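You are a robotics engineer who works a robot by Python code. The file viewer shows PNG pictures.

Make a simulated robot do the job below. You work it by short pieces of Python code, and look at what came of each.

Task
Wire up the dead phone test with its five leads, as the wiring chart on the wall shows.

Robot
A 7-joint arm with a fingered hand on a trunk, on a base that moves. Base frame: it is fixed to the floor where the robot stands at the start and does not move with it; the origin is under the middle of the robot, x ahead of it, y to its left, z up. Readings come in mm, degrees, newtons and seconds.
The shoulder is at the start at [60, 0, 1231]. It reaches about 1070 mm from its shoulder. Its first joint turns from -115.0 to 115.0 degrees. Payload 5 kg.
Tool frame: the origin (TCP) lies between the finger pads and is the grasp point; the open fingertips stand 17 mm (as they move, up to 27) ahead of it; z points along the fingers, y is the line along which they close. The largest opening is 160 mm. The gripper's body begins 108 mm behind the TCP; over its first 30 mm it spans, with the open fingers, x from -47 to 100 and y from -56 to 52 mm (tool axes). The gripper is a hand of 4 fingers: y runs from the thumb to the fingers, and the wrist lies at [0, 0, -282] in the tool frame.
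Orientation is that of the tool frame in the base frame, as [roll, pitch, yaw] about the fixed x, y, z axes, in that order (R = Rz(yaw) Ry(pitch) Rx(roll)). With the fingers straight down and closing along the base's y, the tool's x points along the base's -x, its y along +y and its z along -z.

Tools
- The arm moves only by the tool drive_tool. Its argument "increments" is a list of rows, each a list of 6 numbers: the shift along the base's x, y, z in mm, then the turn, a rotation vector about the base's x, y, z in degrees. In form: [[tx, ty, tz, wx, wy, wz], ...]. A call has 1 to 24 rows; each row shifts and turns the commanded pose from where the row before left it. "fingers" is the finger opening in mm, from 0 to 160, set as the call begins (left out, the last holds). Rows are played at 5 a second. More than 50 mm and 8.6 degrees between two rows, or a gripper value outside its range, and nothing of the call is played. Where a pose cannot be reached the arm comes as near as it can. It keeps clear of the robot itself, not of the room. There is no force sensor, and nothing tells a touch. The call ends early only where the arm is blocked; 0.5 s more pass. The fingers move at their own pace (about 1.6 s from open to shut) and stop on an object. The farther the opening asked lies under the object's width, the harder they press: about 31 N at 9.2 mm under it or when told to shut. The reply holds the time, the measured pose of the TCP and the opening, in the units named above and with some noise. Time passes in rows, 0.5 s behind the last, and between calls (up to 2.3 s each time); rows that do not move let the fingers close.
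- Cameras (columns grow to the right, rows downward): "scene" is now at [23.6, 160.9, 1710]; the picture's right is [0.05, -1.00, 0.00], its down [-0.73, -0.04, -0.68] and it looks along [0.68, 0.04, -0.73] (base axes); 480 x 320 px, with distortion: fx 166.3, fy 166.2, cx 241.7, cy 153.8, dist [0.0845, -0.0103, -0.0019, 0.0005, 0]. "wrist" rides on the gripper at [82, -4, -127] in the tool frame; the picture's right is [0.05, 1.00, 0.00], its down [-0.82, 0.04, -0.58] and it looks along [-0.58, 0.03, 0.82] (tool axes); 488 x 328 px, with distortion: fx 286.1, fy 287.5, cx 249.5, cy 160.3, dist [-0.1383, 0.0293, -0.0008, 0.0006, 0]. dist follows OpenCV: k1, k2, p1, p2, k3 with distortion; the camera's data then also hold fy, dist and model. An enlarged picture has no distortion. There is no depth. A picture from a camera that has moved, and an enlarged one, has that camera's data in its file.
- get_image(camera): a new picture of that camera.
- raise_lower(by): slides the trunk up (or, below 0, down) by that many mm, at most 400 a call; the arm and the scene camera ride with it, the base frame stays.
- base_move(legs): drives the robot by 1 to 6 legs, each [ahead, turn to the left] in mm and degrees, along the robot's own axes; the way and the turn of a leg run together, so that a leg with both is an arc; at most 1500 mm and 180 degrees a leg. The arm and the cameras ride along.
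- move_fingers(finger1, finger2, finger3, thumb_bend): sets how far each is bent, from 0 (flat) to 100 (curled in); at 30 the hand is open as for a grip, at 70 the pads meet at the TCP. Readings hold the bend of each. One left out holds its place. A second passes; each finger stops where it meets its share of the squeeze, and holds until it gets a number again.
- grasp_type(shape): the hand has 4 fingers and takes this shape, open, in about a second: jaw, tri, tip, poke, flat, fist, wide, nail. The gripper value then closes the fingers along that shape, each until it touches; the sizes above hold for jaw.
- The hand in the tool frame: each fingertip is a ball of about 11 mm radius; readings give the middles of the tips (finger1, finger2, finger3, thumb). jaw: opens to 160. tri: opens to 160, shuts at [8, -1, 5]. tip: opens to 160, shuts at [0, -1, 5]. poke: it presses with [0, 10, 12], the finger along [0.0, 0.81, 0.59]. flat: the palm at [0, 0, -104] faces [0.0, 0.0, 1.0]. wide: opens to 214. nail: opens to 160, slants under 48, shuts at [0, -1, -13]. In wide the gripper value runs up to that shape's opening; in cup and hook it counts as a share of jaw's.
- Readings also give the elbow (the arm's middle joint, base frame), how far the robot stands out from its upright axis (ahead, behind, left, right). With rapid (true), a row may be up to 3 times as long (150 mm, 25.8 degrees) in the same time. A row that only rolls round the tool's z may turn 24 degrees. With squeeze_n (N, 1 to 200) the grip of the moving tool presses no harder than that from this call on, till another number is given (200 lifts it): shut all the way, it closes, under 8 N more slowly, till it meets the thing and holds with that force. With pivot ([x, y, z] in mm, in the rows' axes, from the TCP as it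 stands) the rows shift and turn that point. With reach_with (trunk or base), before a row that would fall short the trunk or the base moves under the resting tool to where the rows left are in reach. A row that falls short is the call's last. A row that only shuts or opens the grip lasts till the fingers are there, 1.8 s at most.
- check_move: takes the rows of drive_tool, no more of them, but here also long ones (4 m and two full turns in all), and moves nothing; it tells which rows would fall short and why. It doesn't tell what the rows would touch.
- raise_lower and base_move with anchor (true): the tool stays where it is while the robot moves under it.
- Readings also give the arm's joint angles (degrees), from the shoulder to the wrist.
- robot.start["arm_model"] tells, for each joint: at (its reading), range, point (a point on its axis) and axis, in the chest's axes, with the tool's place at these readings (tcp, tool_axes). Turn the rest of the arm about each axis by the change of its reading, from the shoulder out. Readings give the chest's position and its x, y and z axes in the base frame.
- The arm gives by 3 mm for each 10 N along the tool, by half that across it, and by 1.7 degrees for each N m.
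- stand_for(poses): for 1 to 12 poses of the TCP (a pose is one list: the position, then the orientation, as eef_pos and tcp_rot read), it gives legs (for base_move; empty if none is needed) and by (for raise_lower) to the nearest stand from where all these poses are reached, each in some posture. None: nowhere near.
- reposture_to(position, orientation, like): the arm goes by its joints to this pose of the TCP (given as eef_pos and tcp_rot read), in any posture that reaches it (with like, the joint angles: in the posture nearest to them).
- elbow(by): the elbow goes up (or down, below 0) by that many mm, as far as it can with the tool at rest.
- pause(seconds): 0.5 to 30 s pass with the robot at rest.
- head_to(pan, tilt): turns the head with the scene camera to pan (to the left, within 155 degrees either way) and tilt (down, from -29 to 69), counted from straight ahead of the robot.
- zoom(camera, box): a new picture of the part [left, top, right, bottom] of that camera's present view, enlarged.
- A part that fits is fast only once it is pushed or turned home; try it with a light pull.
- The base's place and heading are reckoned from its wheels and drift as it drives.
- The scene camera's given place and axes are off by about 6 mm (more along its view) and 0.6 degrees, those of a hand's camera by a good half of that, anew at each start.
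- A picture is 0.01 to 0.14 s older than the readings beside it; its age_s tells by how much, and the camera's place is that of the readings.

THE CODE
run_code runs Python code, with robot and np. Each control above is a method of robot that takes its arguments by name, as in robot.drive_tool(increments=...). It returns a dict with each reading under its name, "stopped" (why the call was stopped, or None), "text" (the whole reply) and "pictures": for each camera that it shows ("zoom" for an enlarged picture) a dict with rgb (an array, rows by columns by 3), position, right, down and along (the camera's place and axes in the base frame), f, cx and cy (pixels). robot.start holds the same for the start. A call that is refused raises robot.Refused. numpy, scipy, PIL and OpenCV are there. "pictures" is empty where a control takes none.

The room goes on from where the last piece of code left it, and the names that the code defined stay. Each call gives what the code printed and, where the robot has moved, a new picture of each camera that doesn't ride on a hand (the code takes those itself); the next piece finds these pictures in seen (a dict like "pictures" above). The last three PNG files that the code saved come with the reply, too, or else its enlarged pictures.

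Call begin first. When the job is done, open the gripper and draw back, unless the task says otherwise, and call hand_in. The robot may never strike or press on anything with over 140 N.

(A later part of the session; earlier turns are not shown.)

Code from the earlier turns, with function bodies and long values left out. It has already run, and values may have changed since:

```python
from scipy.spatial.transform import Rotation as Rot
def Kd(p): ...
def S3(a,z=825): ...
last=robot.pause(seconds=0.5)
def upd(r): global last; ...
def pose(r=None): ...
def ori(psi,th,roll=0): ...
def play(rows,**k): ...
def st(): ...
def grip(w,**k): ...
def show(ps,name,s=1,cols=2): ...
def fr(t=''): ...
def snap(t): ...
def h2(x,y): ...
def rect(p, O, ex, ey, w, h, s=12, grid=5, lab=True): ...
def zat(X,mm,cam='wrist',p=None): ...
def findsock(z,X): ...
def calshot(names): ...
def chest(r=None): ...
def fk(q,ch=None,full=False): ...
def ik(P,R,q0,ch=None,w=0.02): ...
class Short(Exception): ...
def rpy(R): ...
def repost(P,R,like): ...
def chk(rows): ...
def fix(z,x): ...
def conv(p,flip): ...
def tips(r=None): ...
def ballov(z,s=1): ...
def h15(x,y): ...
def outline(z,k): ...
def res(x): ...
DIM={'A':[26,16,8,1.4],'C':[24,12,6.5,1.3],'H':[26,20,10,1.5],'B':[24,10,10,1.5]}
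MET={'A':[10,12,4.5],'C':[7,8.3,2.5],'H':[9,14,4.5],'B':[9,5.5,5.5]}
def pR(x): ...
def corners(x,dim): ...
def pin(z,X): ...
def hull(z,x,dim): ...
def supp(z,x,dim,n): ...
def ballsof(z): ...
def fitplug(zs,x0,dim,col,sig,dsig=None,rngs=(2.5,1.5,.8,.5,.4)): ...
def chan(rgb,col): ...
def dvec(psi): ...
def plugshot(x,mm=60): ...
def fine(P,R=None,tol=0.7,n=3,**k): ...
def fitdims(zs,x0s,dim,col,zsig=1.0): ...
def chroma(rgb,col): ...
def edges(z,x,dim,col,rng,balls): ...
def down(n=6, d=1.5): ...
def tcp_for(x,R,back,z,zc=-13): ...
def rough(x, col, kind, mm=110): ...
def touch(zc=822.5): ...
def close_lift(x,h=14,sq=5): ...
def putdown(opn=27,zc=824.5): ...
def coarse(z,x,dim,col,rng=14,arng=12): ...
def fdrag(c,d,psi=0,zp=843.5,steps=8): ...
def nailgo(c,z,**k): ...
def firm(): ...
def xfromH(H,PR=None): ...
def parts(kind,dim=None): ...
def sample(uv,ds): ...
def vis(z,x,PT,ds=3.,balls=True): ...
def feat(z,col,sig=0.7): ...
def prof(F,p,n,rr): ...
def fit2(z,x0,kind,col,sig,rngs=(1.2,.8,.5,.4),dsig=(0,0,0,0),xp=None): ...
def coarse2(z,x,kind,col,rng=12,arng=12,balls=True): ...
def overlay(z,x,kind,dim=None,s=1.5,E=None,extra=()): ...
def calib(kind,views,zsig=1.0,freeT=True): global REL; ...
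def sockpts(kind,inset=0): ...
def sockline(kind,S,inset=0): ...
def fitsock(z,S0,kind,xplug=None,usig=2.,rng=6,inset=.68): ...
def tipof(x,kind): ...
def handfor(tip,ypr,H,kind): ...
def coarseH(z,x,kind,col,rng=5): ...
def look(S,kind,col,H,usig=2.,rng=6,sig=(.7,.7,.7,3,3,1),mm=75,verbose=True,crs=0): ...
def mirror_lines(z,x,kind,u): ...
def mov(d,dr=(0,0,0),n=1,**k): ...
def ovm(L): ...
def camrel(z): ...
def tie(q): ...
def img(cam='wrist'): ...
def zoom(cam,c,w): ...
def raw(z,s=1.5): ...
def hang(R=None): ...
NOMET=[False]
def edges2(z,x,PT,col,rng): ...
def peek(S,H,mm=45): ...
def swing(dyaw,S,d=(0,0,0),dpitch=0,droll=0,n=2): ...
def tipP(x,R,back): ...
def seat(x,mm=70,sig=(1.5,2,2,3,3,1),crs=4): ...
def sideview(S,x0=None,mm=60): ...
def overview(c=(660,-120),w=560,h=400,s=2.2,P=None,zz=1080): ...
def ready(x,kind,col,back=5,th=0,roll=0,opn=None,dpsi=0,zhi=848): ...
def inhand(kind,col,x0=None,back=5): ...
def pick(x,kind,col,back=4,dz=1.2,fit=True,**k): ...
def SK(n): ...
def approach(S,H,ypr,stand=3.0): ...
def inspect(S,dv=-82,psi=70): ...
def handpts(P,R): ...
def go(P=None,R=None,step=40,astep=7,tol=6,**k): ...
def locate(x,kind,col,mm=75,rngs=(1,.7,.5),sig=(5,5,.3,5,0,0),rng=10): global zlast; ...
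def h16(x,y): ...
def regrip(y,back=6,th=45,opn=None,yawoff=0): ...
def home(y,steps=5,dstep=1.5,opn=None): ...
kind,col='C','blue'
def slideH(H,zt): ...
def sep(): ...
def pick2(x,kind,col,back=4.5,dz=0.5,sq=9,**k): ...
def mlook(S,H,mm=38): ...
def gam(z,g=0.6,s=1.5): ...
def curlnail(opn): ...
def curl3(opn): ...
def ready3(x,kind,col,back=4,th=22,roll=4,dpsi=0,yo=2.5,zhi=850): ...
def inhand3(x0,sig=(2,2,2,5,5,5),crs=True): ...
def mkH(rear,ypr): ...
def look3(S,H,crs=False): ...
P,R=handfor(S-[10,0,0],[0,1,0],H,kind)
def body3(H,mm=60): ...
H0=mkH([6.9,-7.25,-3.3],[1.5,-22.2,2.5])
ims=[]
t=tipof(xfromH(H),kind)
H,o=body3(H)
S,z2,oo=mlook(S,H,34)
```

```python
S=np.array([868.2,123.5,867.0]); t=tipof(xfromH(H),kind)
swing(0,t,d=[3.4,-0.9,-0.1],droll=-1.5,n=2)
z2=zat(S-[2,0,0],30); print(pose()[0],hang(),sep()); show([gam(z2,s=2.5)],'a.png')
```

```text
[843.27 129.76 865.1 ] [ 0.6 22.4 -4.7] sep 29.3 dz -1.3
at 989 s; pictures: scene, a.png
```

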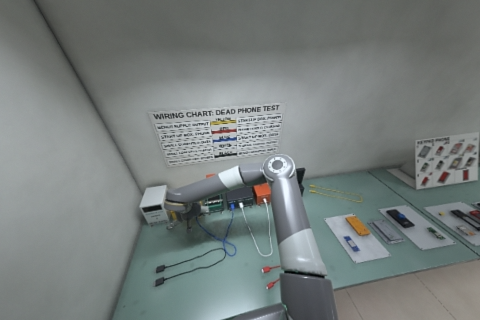

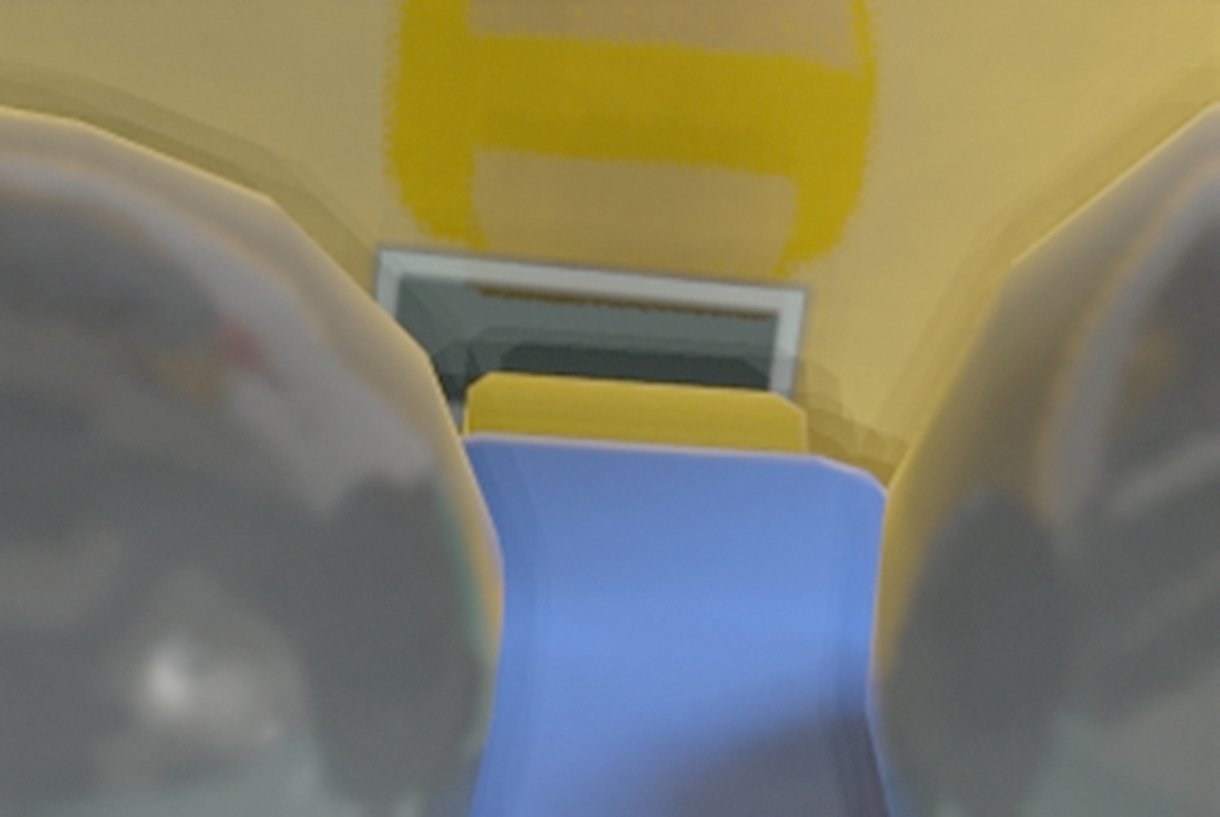

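```python
ims=[gam(zat(S-[2,0,0],30))]
mov([0.8,0.7,0]); ims.append(gam(zat(S-[2,0,0],30))); print(pose()[0],hang(),last['fingertips'][1],last['fingertips'][3])
upd(robot.pause(seconds=.5)); ims.append(gam(zat(S-[2,0,0],30)));print(last['fingertips'][1],last['fingertips'][3])
upd(robot.pause(seconds=.5)); ims.append(gam(zat(S-[2,0,0],30)));print(last['fingertips'][1],last['fingertips'][3])
show(ims,'a.png')
```

```text
[843.9  131.02 863.7 ] [ 0.6 22.4 -4.7] [0.2, 7.1, -11.8] [0.7, -22.0, -12.5]
[0.2, 7.1, -11.8] [0.7, -22.0, -12.5]
[0.2, 7.1, -11.8] [-0.2, -22.9, -12.5]
at 994 s; pictures: scene, a.png
```

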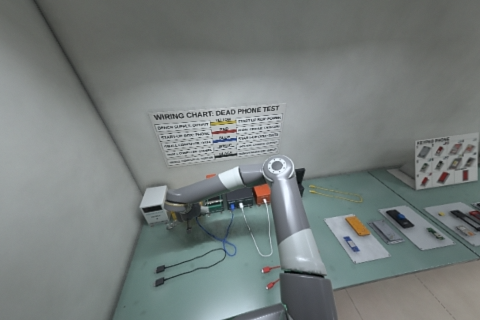

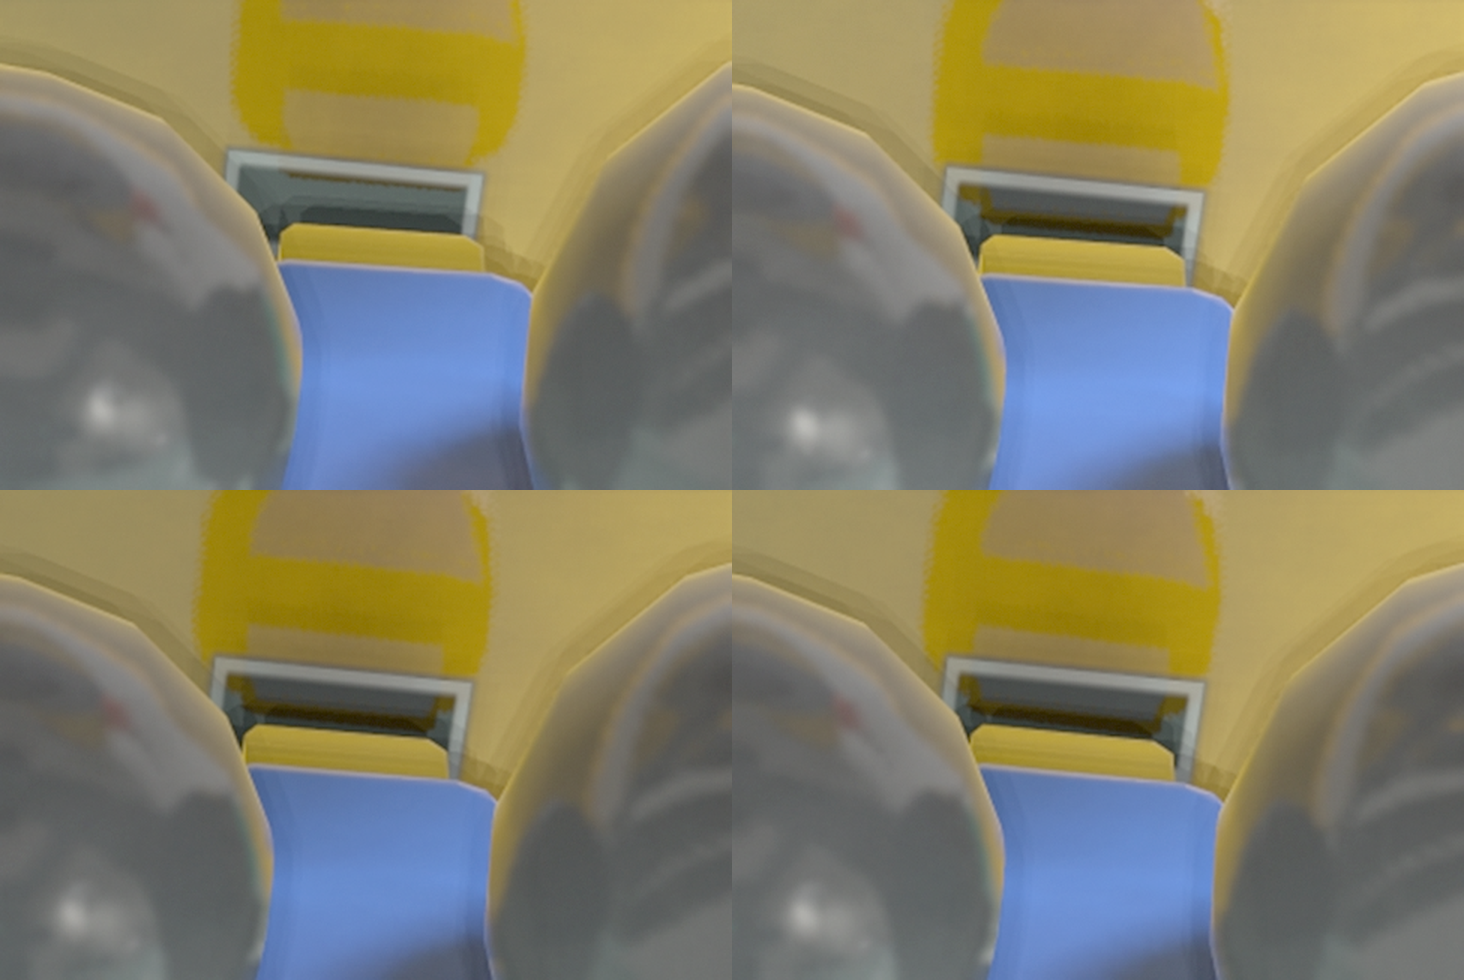

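```python
ims=[]
for d in ([0.2,0,0.6],[1.2,0,0],[1.3,0,0],[1.3,0,0]):
    mov(d); print(pose()[0],hang(),sep()); ims.append(gam(zat(S-[4,0,0],42)))
show(ims,'a.png')
```

```text
[843.77 130.01 865.8 ] [ 0.6 22.4 -4.7] sep 30.0 dz -0.7
[845.86 131.85 865.9 ] [ 0.6 22.4 -4.7] sep 30.0 dz -0.7
[847.51 130.45 865.9 ] [ 0.6 22.4 -4.7] sep 29.4 dz -0.8
[847.73 129.54 867.1 ] [ 0.6 22.4 -4.7] sep 29.6 dz -1.3
at 1000 s; pictures: scene, a.png
```

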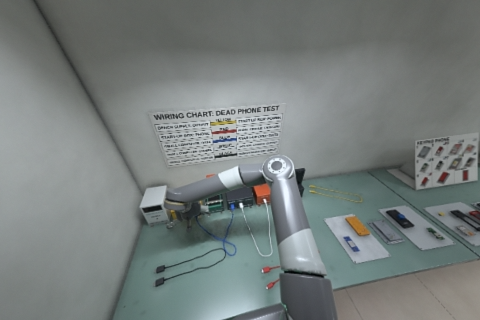

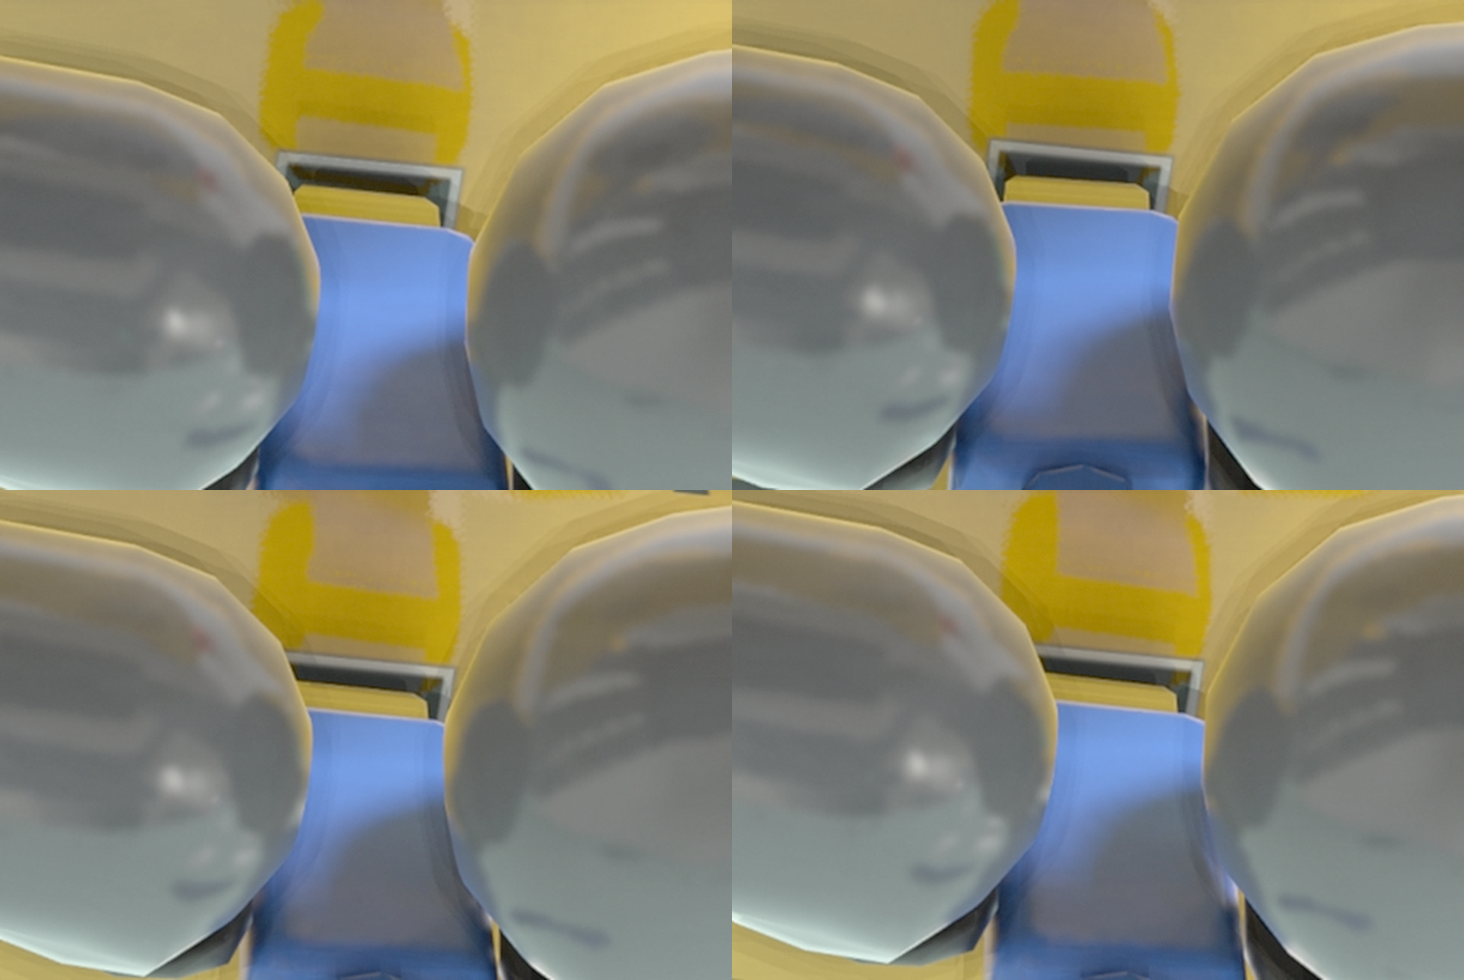

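```python
ims=[]
mov([-0.3,0,0],squeeze_n=200); upd(robot.move_fingers(finger2=85)); fr(); ims.append(gam(zat(S-[8,0,0],50)))
for d in ([1.2,0,0],[1.3,0,0],[1.3,0,0]):
    mov(d); print(pose()[0],hang(),sep()); ims.append(gam(zat(S-[8,0,0],50)))
show(ims,'a.png')
```

```text
fingers 134.7 [[29.5, 123.1, -12.9], [-0.1, 5.3, -9.5], [-29.8, -25.3, -52.8], [0.1, -23.8, -11.9]] [2.0, 76.0, 100.0, 56.0]
[848.77 131.09 865.6 ] [ 0.5 22.4 -4.7] sep 29.1 dz -2.4
[851.11 131.47 866.  ] [ 0.5 22.4 -4.7] sep 30.3 dz -3.2
[850.57 130.49 866.2 ] [ 0.5 22.4 -4.7] sep 29.8 dz -2.7
at 1005 s; pictures: scene, a.png
```

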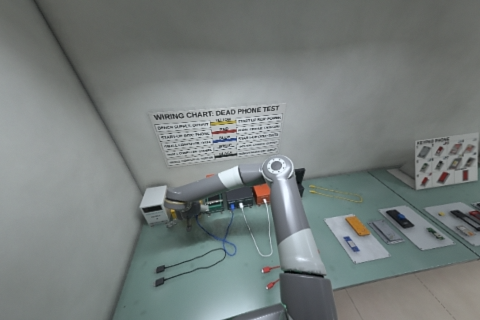

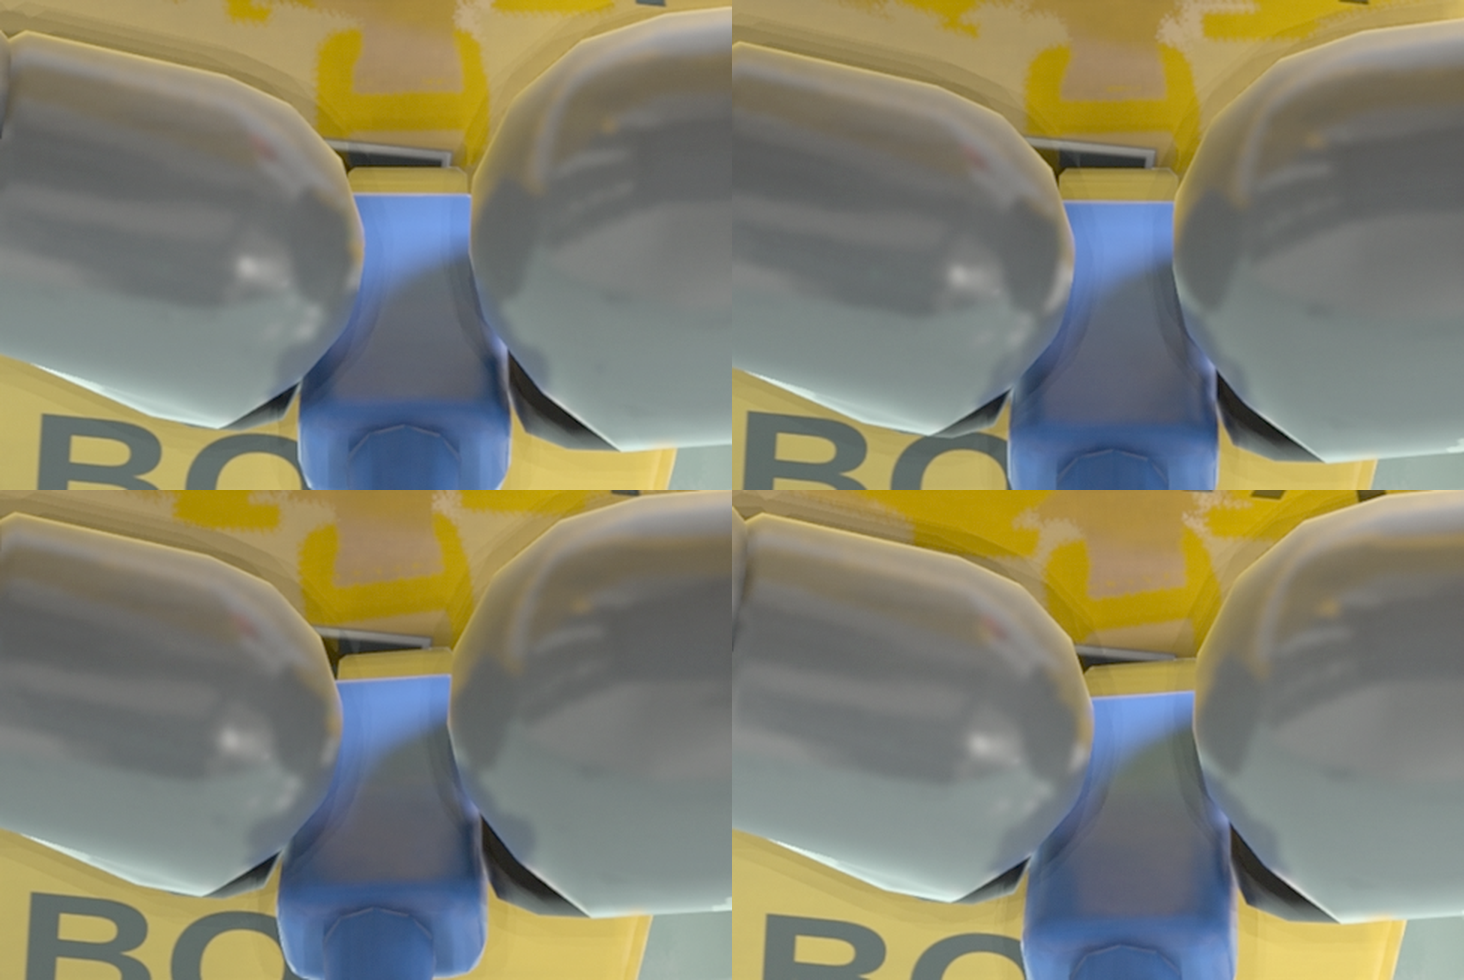

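```python
mov([-12,0,0],n=3); go([795,122,850],ori(25,22,6),step=10,astep=4); go([790,116,832],ori(35,22,6),step=6,astep=4); a=raw(img())
touch(825.5); b=raw(img()); upd(robot.move_fingers(finger2=69)); fr(); mov([0,0,40],n=4)
upd(robot.grasp_type(shape='nail')); grip(23.5,squeeze_n=200); upd(robot.pause(seconds=1)); w=img()
o=rect(w,[790,110,826],[0,-1,0],[1,0,0],120,80,6,10); show([a,b,raw(w),o],'a.png')
```

```text
touch z 826.8 roll 6.1
 fingers 135.3 [[29.5, 123.1, -12.9], [0.5, 11.3, -3.1], [-29.8, -25.3, -52.8], [-0.3, -23.7, -11.6]] [2.0, 72.0, 100.0, 51.0]
at 1018 s; pictures: scene, a.png
```

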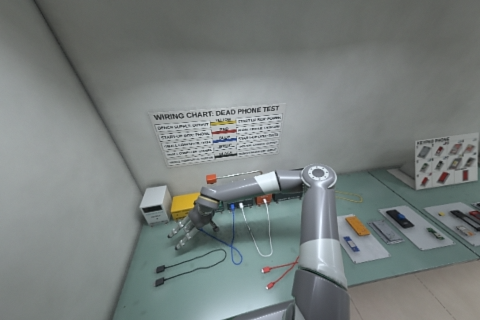

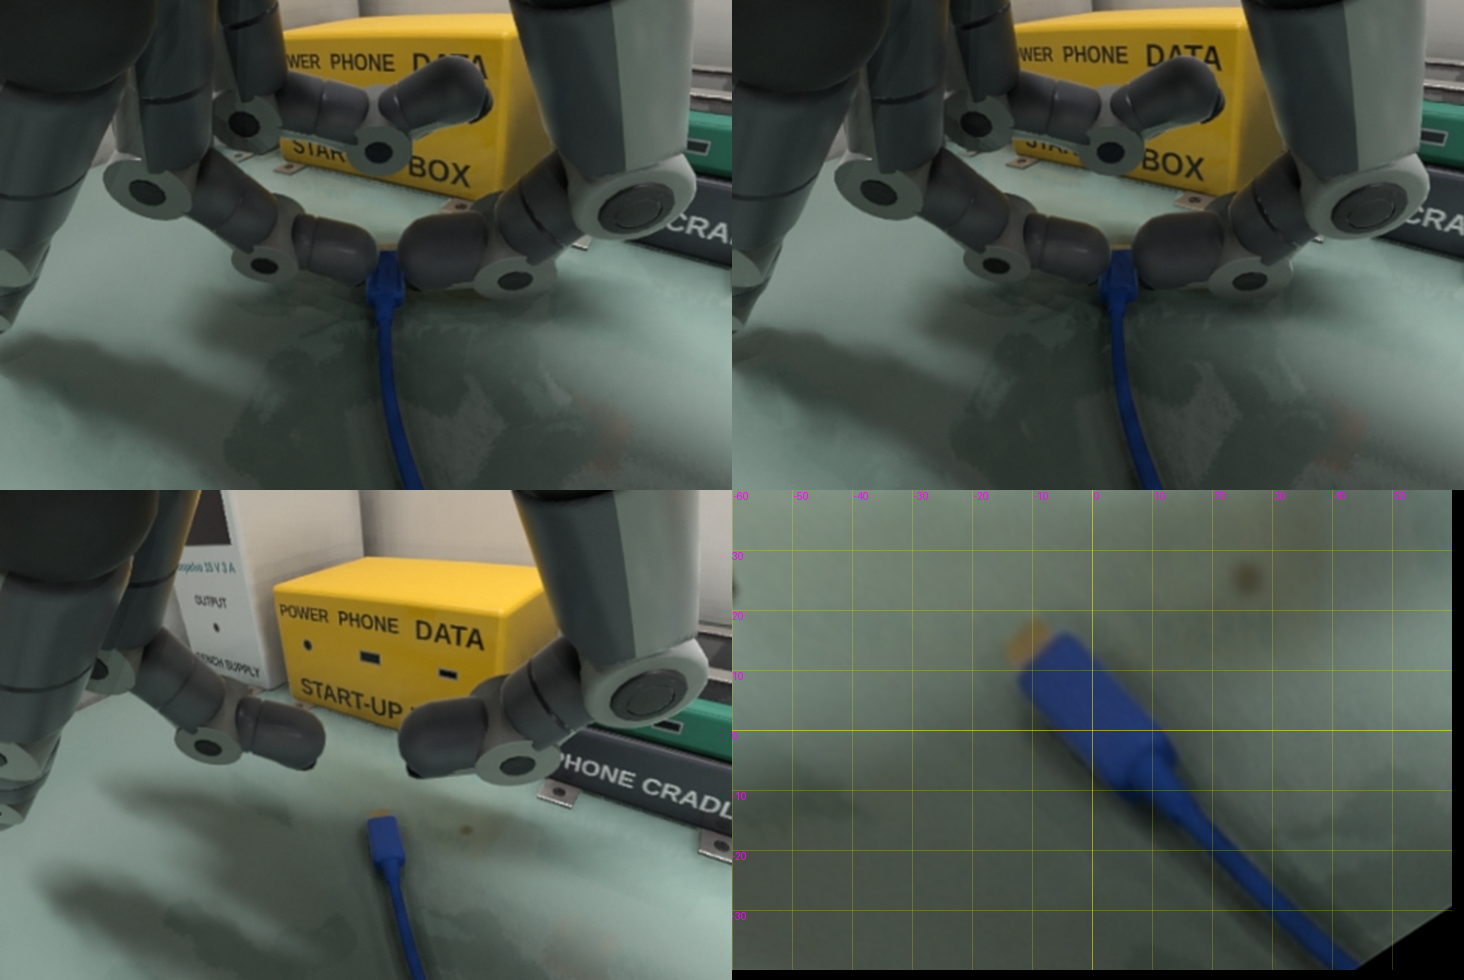

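```python
x,o=ready3(np.array([784,102,0,42,0,0.]),'C','blue',back=4.5,th=25,roll=6,yo=1.0); touch(x[2]-DIM['C'][2]/2+2.0); g0=plugshot(x,70); print(tips())
x1,g1,g2=close_lift(x,h=14); print(sep())
x1=x.copy(); x1[2]+=13
xh,H,o1=inhand3(x1); show([raw(g0),raw(g1),raw(g2),o1],'a.png')
```

```text
loc [784.8  100.54 824.87  42.97   0.     0.  ] 0.024345149294090485
loc [785.1  102.1  824.25  42.92   0.     0.  ] 0.03301181293073999 off [-0.24  0.64]
touch z 823.0 roll 6.1
[[686.2  176.85 834.12]
 [773.16 122.17 835.8 ]
 [726.68 211.96 860.51]
 [804.25  87.22 833.  ]]
shut nail 4.9 [[29.5, 113.7, -6.3], [0.1, 11.7, -11.9], [-30.0, 106.9, -0.8], [-0.4, -17.1, -14.7]] [11.0, 74.0, 15.0, 59.0]
lift nail 4.9 [[30.2, 109.1, -3.1], [0.1, 11.7, -11.9], [-30.6, 112.0, -3.6], [-0.4, -17.1, -14.7]] [16.0, 74.0, 11.0, 59.0]
sep 28.8 dz -2.8
in hand rear [ 7.9  -2.27 -4.29] tip [-21.62  -3.12   7.97] ypr [ -1.65 -22.56  -4.88] world [785.75 101.59 836.68  41.12   1.81   1.82] rms 0.014 sep 28.8 dz -2.8
at 1024 s; pictures: scene, a.png
```

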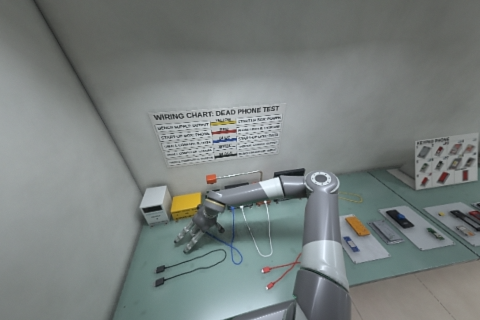

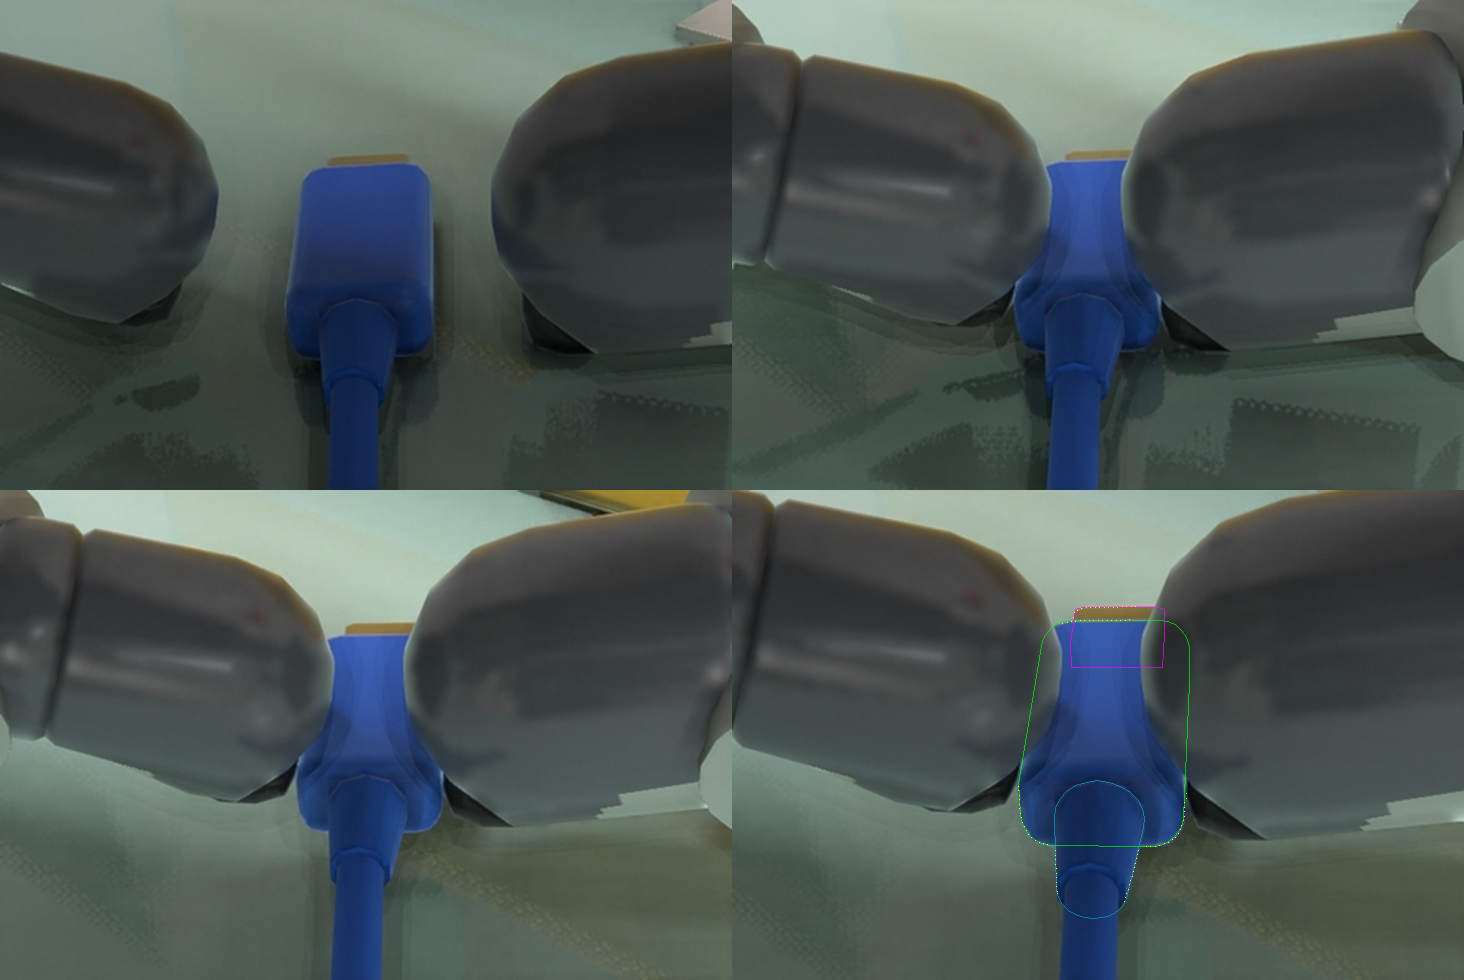

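```python
mov([0,0,4]); firm(); H,o=body3(H); ims=[o]
upd(robot.pause(seconds=2)); H,o=body3(H); ims.append(o)
upd(robot.move_fingers(finger3=100)); fr(); ims.append(raw(img()))
upd(robot.pause(seconds=.6)); fr(); ims.append(raw(img()))
upd(robot.pause(seconds=2)); fr(); H,o=body3(H); ims+= [o,raw(img())]
show(ims,'a.png')
```

```text
firm w=4.0 fingers 131.8 [[30.2, 126.4, -16.6], [0.2, 10.1, -11.8], [-30.3, 122.9, -13.8], [-0.4, -17.1, -14.7]] [0.0, 74.0, 2.0, 59.0]
t 1027.5 rear [ 8.01 -2.47 -4.45] tip [-21.49  -2.98   7.89] ypr [ -0.99 -22.7   -2.71] world [41.63  1.84  3.71] rms 0.018 [10.1, -11.8] [-17.1, -14.7]
t 1029.5 rear [ 8.01 -2.47 -4.49] tip [-21.47  -2.9    7.87] ypr [ -0.83 -22.74  -1.8 ] world [41.79  1.81  4.55] rms 0.015 [10.1, -11.8] [-17.1, -14.7]
 fingers 131.8 [[30.2, 126.4, -16.6], [0.2, 10.1, -11.8], [-30.4, 69.4, 13.9], [-0.4, -17.1, -14.7]] [0.0, 74.0, 39.0, 59.0]
 fingers 131.8 [[30.2, 126.4, -16.6], [0.2, 10.1, -11.8], [-29.9, 43.5, 17.2], [-0.4, -17.1, -14.7]] [0.0, 74.0, 51.0, 59.0]
 fingers 131.8 [[30.2, 126.4, -16.6], [0.2, 10.1, -11.8], [-30.4, 43.5, 16.6], [-0.4, -17.1, -14.7]] [0.0, 74.0, 51.0, 59.0]
t 1033.4 rear [ 8.06 -2.48 -4.54] tip [-21.42  -2.89   7.83] ypr [ -0.8  -22.76  -2.19] world [41.82  1.79  4.15] rms 0.015 [10.1, -11.8] [-17.1, -14.7]
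at 1033 s; pictures: scene, a.png
```

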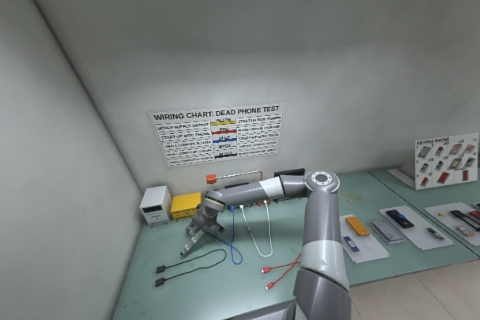

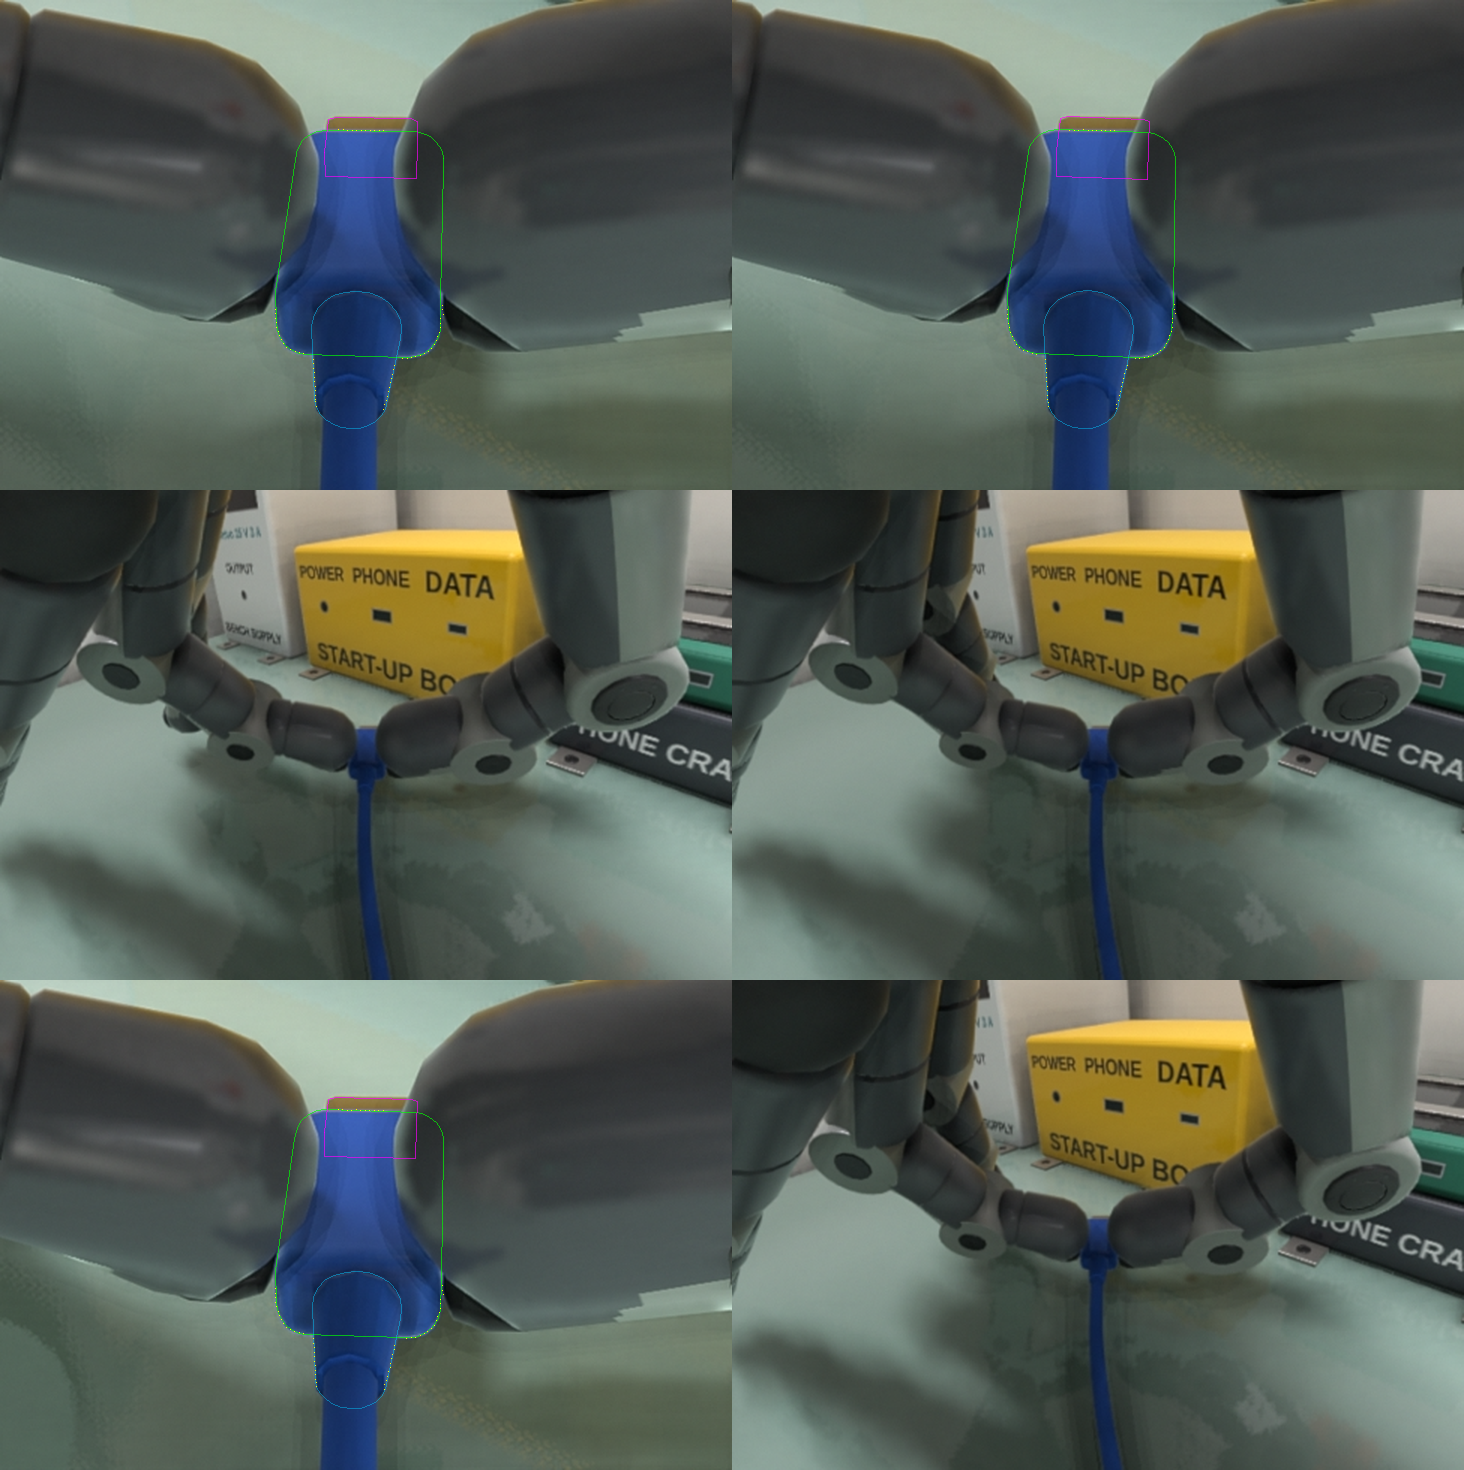

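```python
mov([0,0,16],n=2); upd(robot.move_fingers(finger3=100)); fr(); ims=[raw(img())]
upd(robot.pause(seconds=.6)); fr(); ims.append(raw(img()))
upd(robot.pause(seconds=1.5)); fr(); H,o=body3(H); ims+= [o,raw(img())]
show(ims,'a.png')
```

```text
fingers 130.2 [[30.2, 126.4, -16.6], [-0.6, 4.4, -15.9], [-29.8, -4.4, 4.3], [-0.1, -16.0, -12.4]] [0.0, 77.0, 75.0, 57.0]
 fingers 130.2 [[30.2, 126.4, -16.6], [-0.4, 5.9, -15.4], [-29.8, -19.3, -5.0], [-0.1, -16.0, -12.4]] [0.0, 77.0, 81.0, 57.0]
 fingers 130.2 [[30.2, 126.4, -16.6], [-0.4, 5.9, -15.4], [-29.8, -19.3, -5.0], [-0.1, -16.0, -12.4]] [0.0, 77.0, 81.0, 57.0]
t 1038.0 rear [ 8.6  -3.2  -4.97] tip [-20.78  -7.39   6.93] ypr [ -8.13 -21.85 -10.73] world [35.07  1.87 -1.38] rms 0.039 [5.9, -15.4] [-16.0, -12.4]
at 1038 s; pictures: scene, a.png
```

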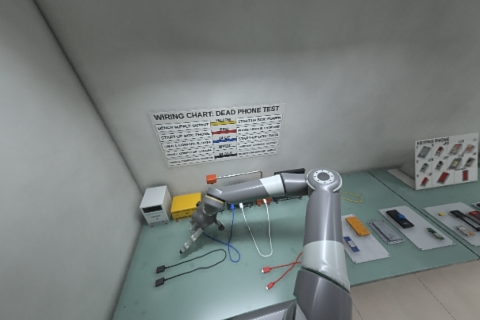

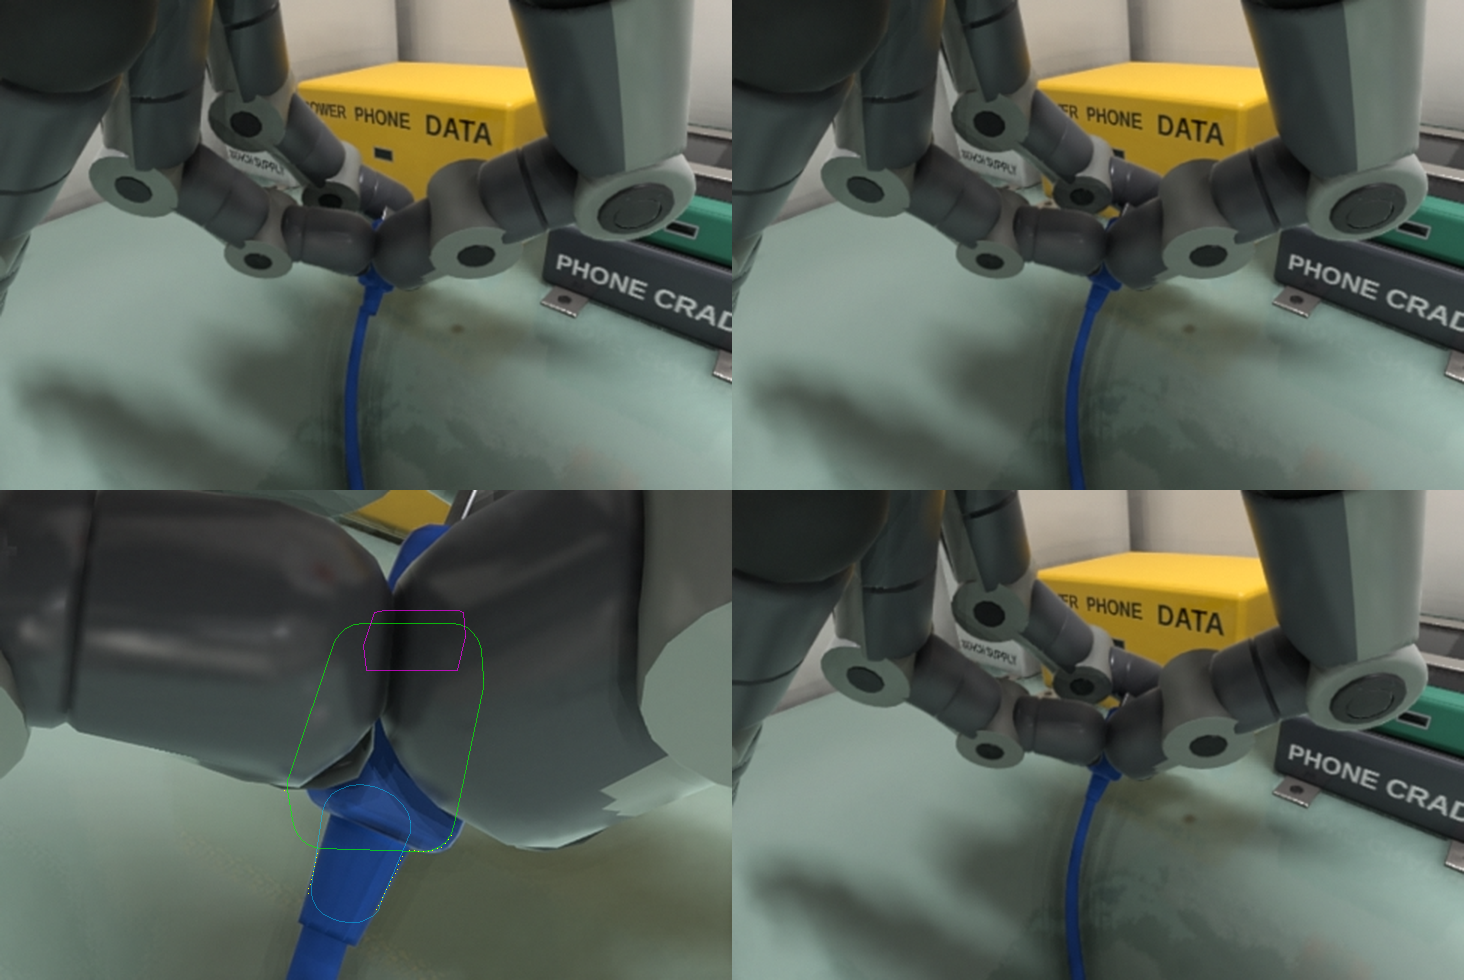

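```python
P=pose()[0]; go([P[0],P[1],833],ori(42,25,8),step=6); a=raw(img())
upd(robot.move_fingers(finger3=78)); 
upd(robot.move_fingers(finger2=68)); fr(); b=raw(img()); mov([0,0,15],n=3); c=raw(img()); show([a,b,c],'a.png')
```

```text
fingers 130.7 [[30.2, 126.4, -16.6], [0.1, 16.5, -3.9], [-30.4, -8.6, -3.8], [-0.1, -16.0, -12.4]] [0.0, 70.0, 78.0, 57.0]
at 1043 s; pictures: scene, a.png
```

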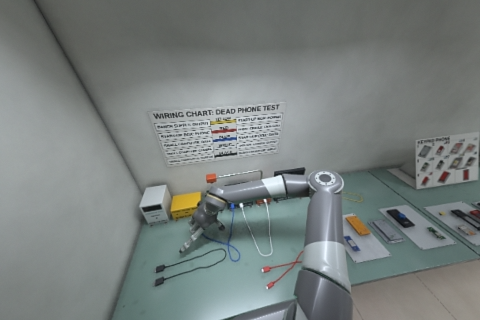

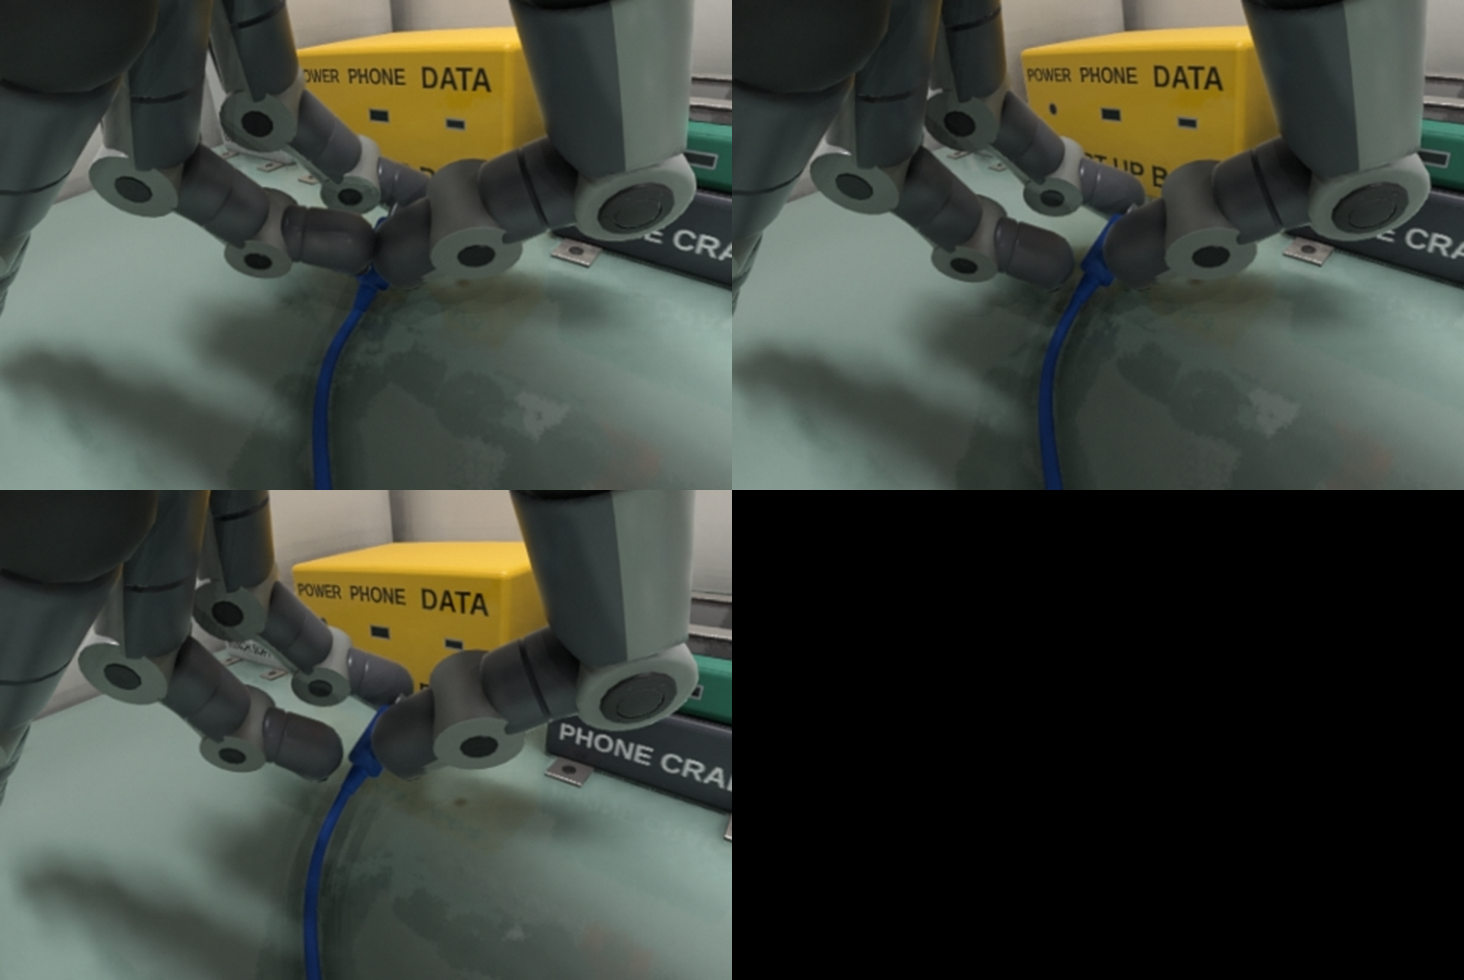

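```python
mov([0,0,-16],n=3); upd(robot.move_fingers(finger3=69)); fr(); a=raw(img()); mov([0,0,35],n=4); b=raw(img())
upd(robot.grasp_type(shape='nail')); grip(23.5,squeeze_n=200); upd(robot.pause(seconds=1)); w=img()
o=rect(w,[790,110,826],[0,-1,0],[1,0,0],120,80,6,10); show([a,b,raw(w),o],'a.png')
```

```text
fingers 130.8 [[30.2, 126.4, -16.6], [0.2, 9.6, 6.0], [-29.2, 12.9, 5.6], [-0.1, -16.0, -12.4]] [0.0, 71.0, 69.0, 57.0]
at 1052 s; pictures: scene, a.png
```

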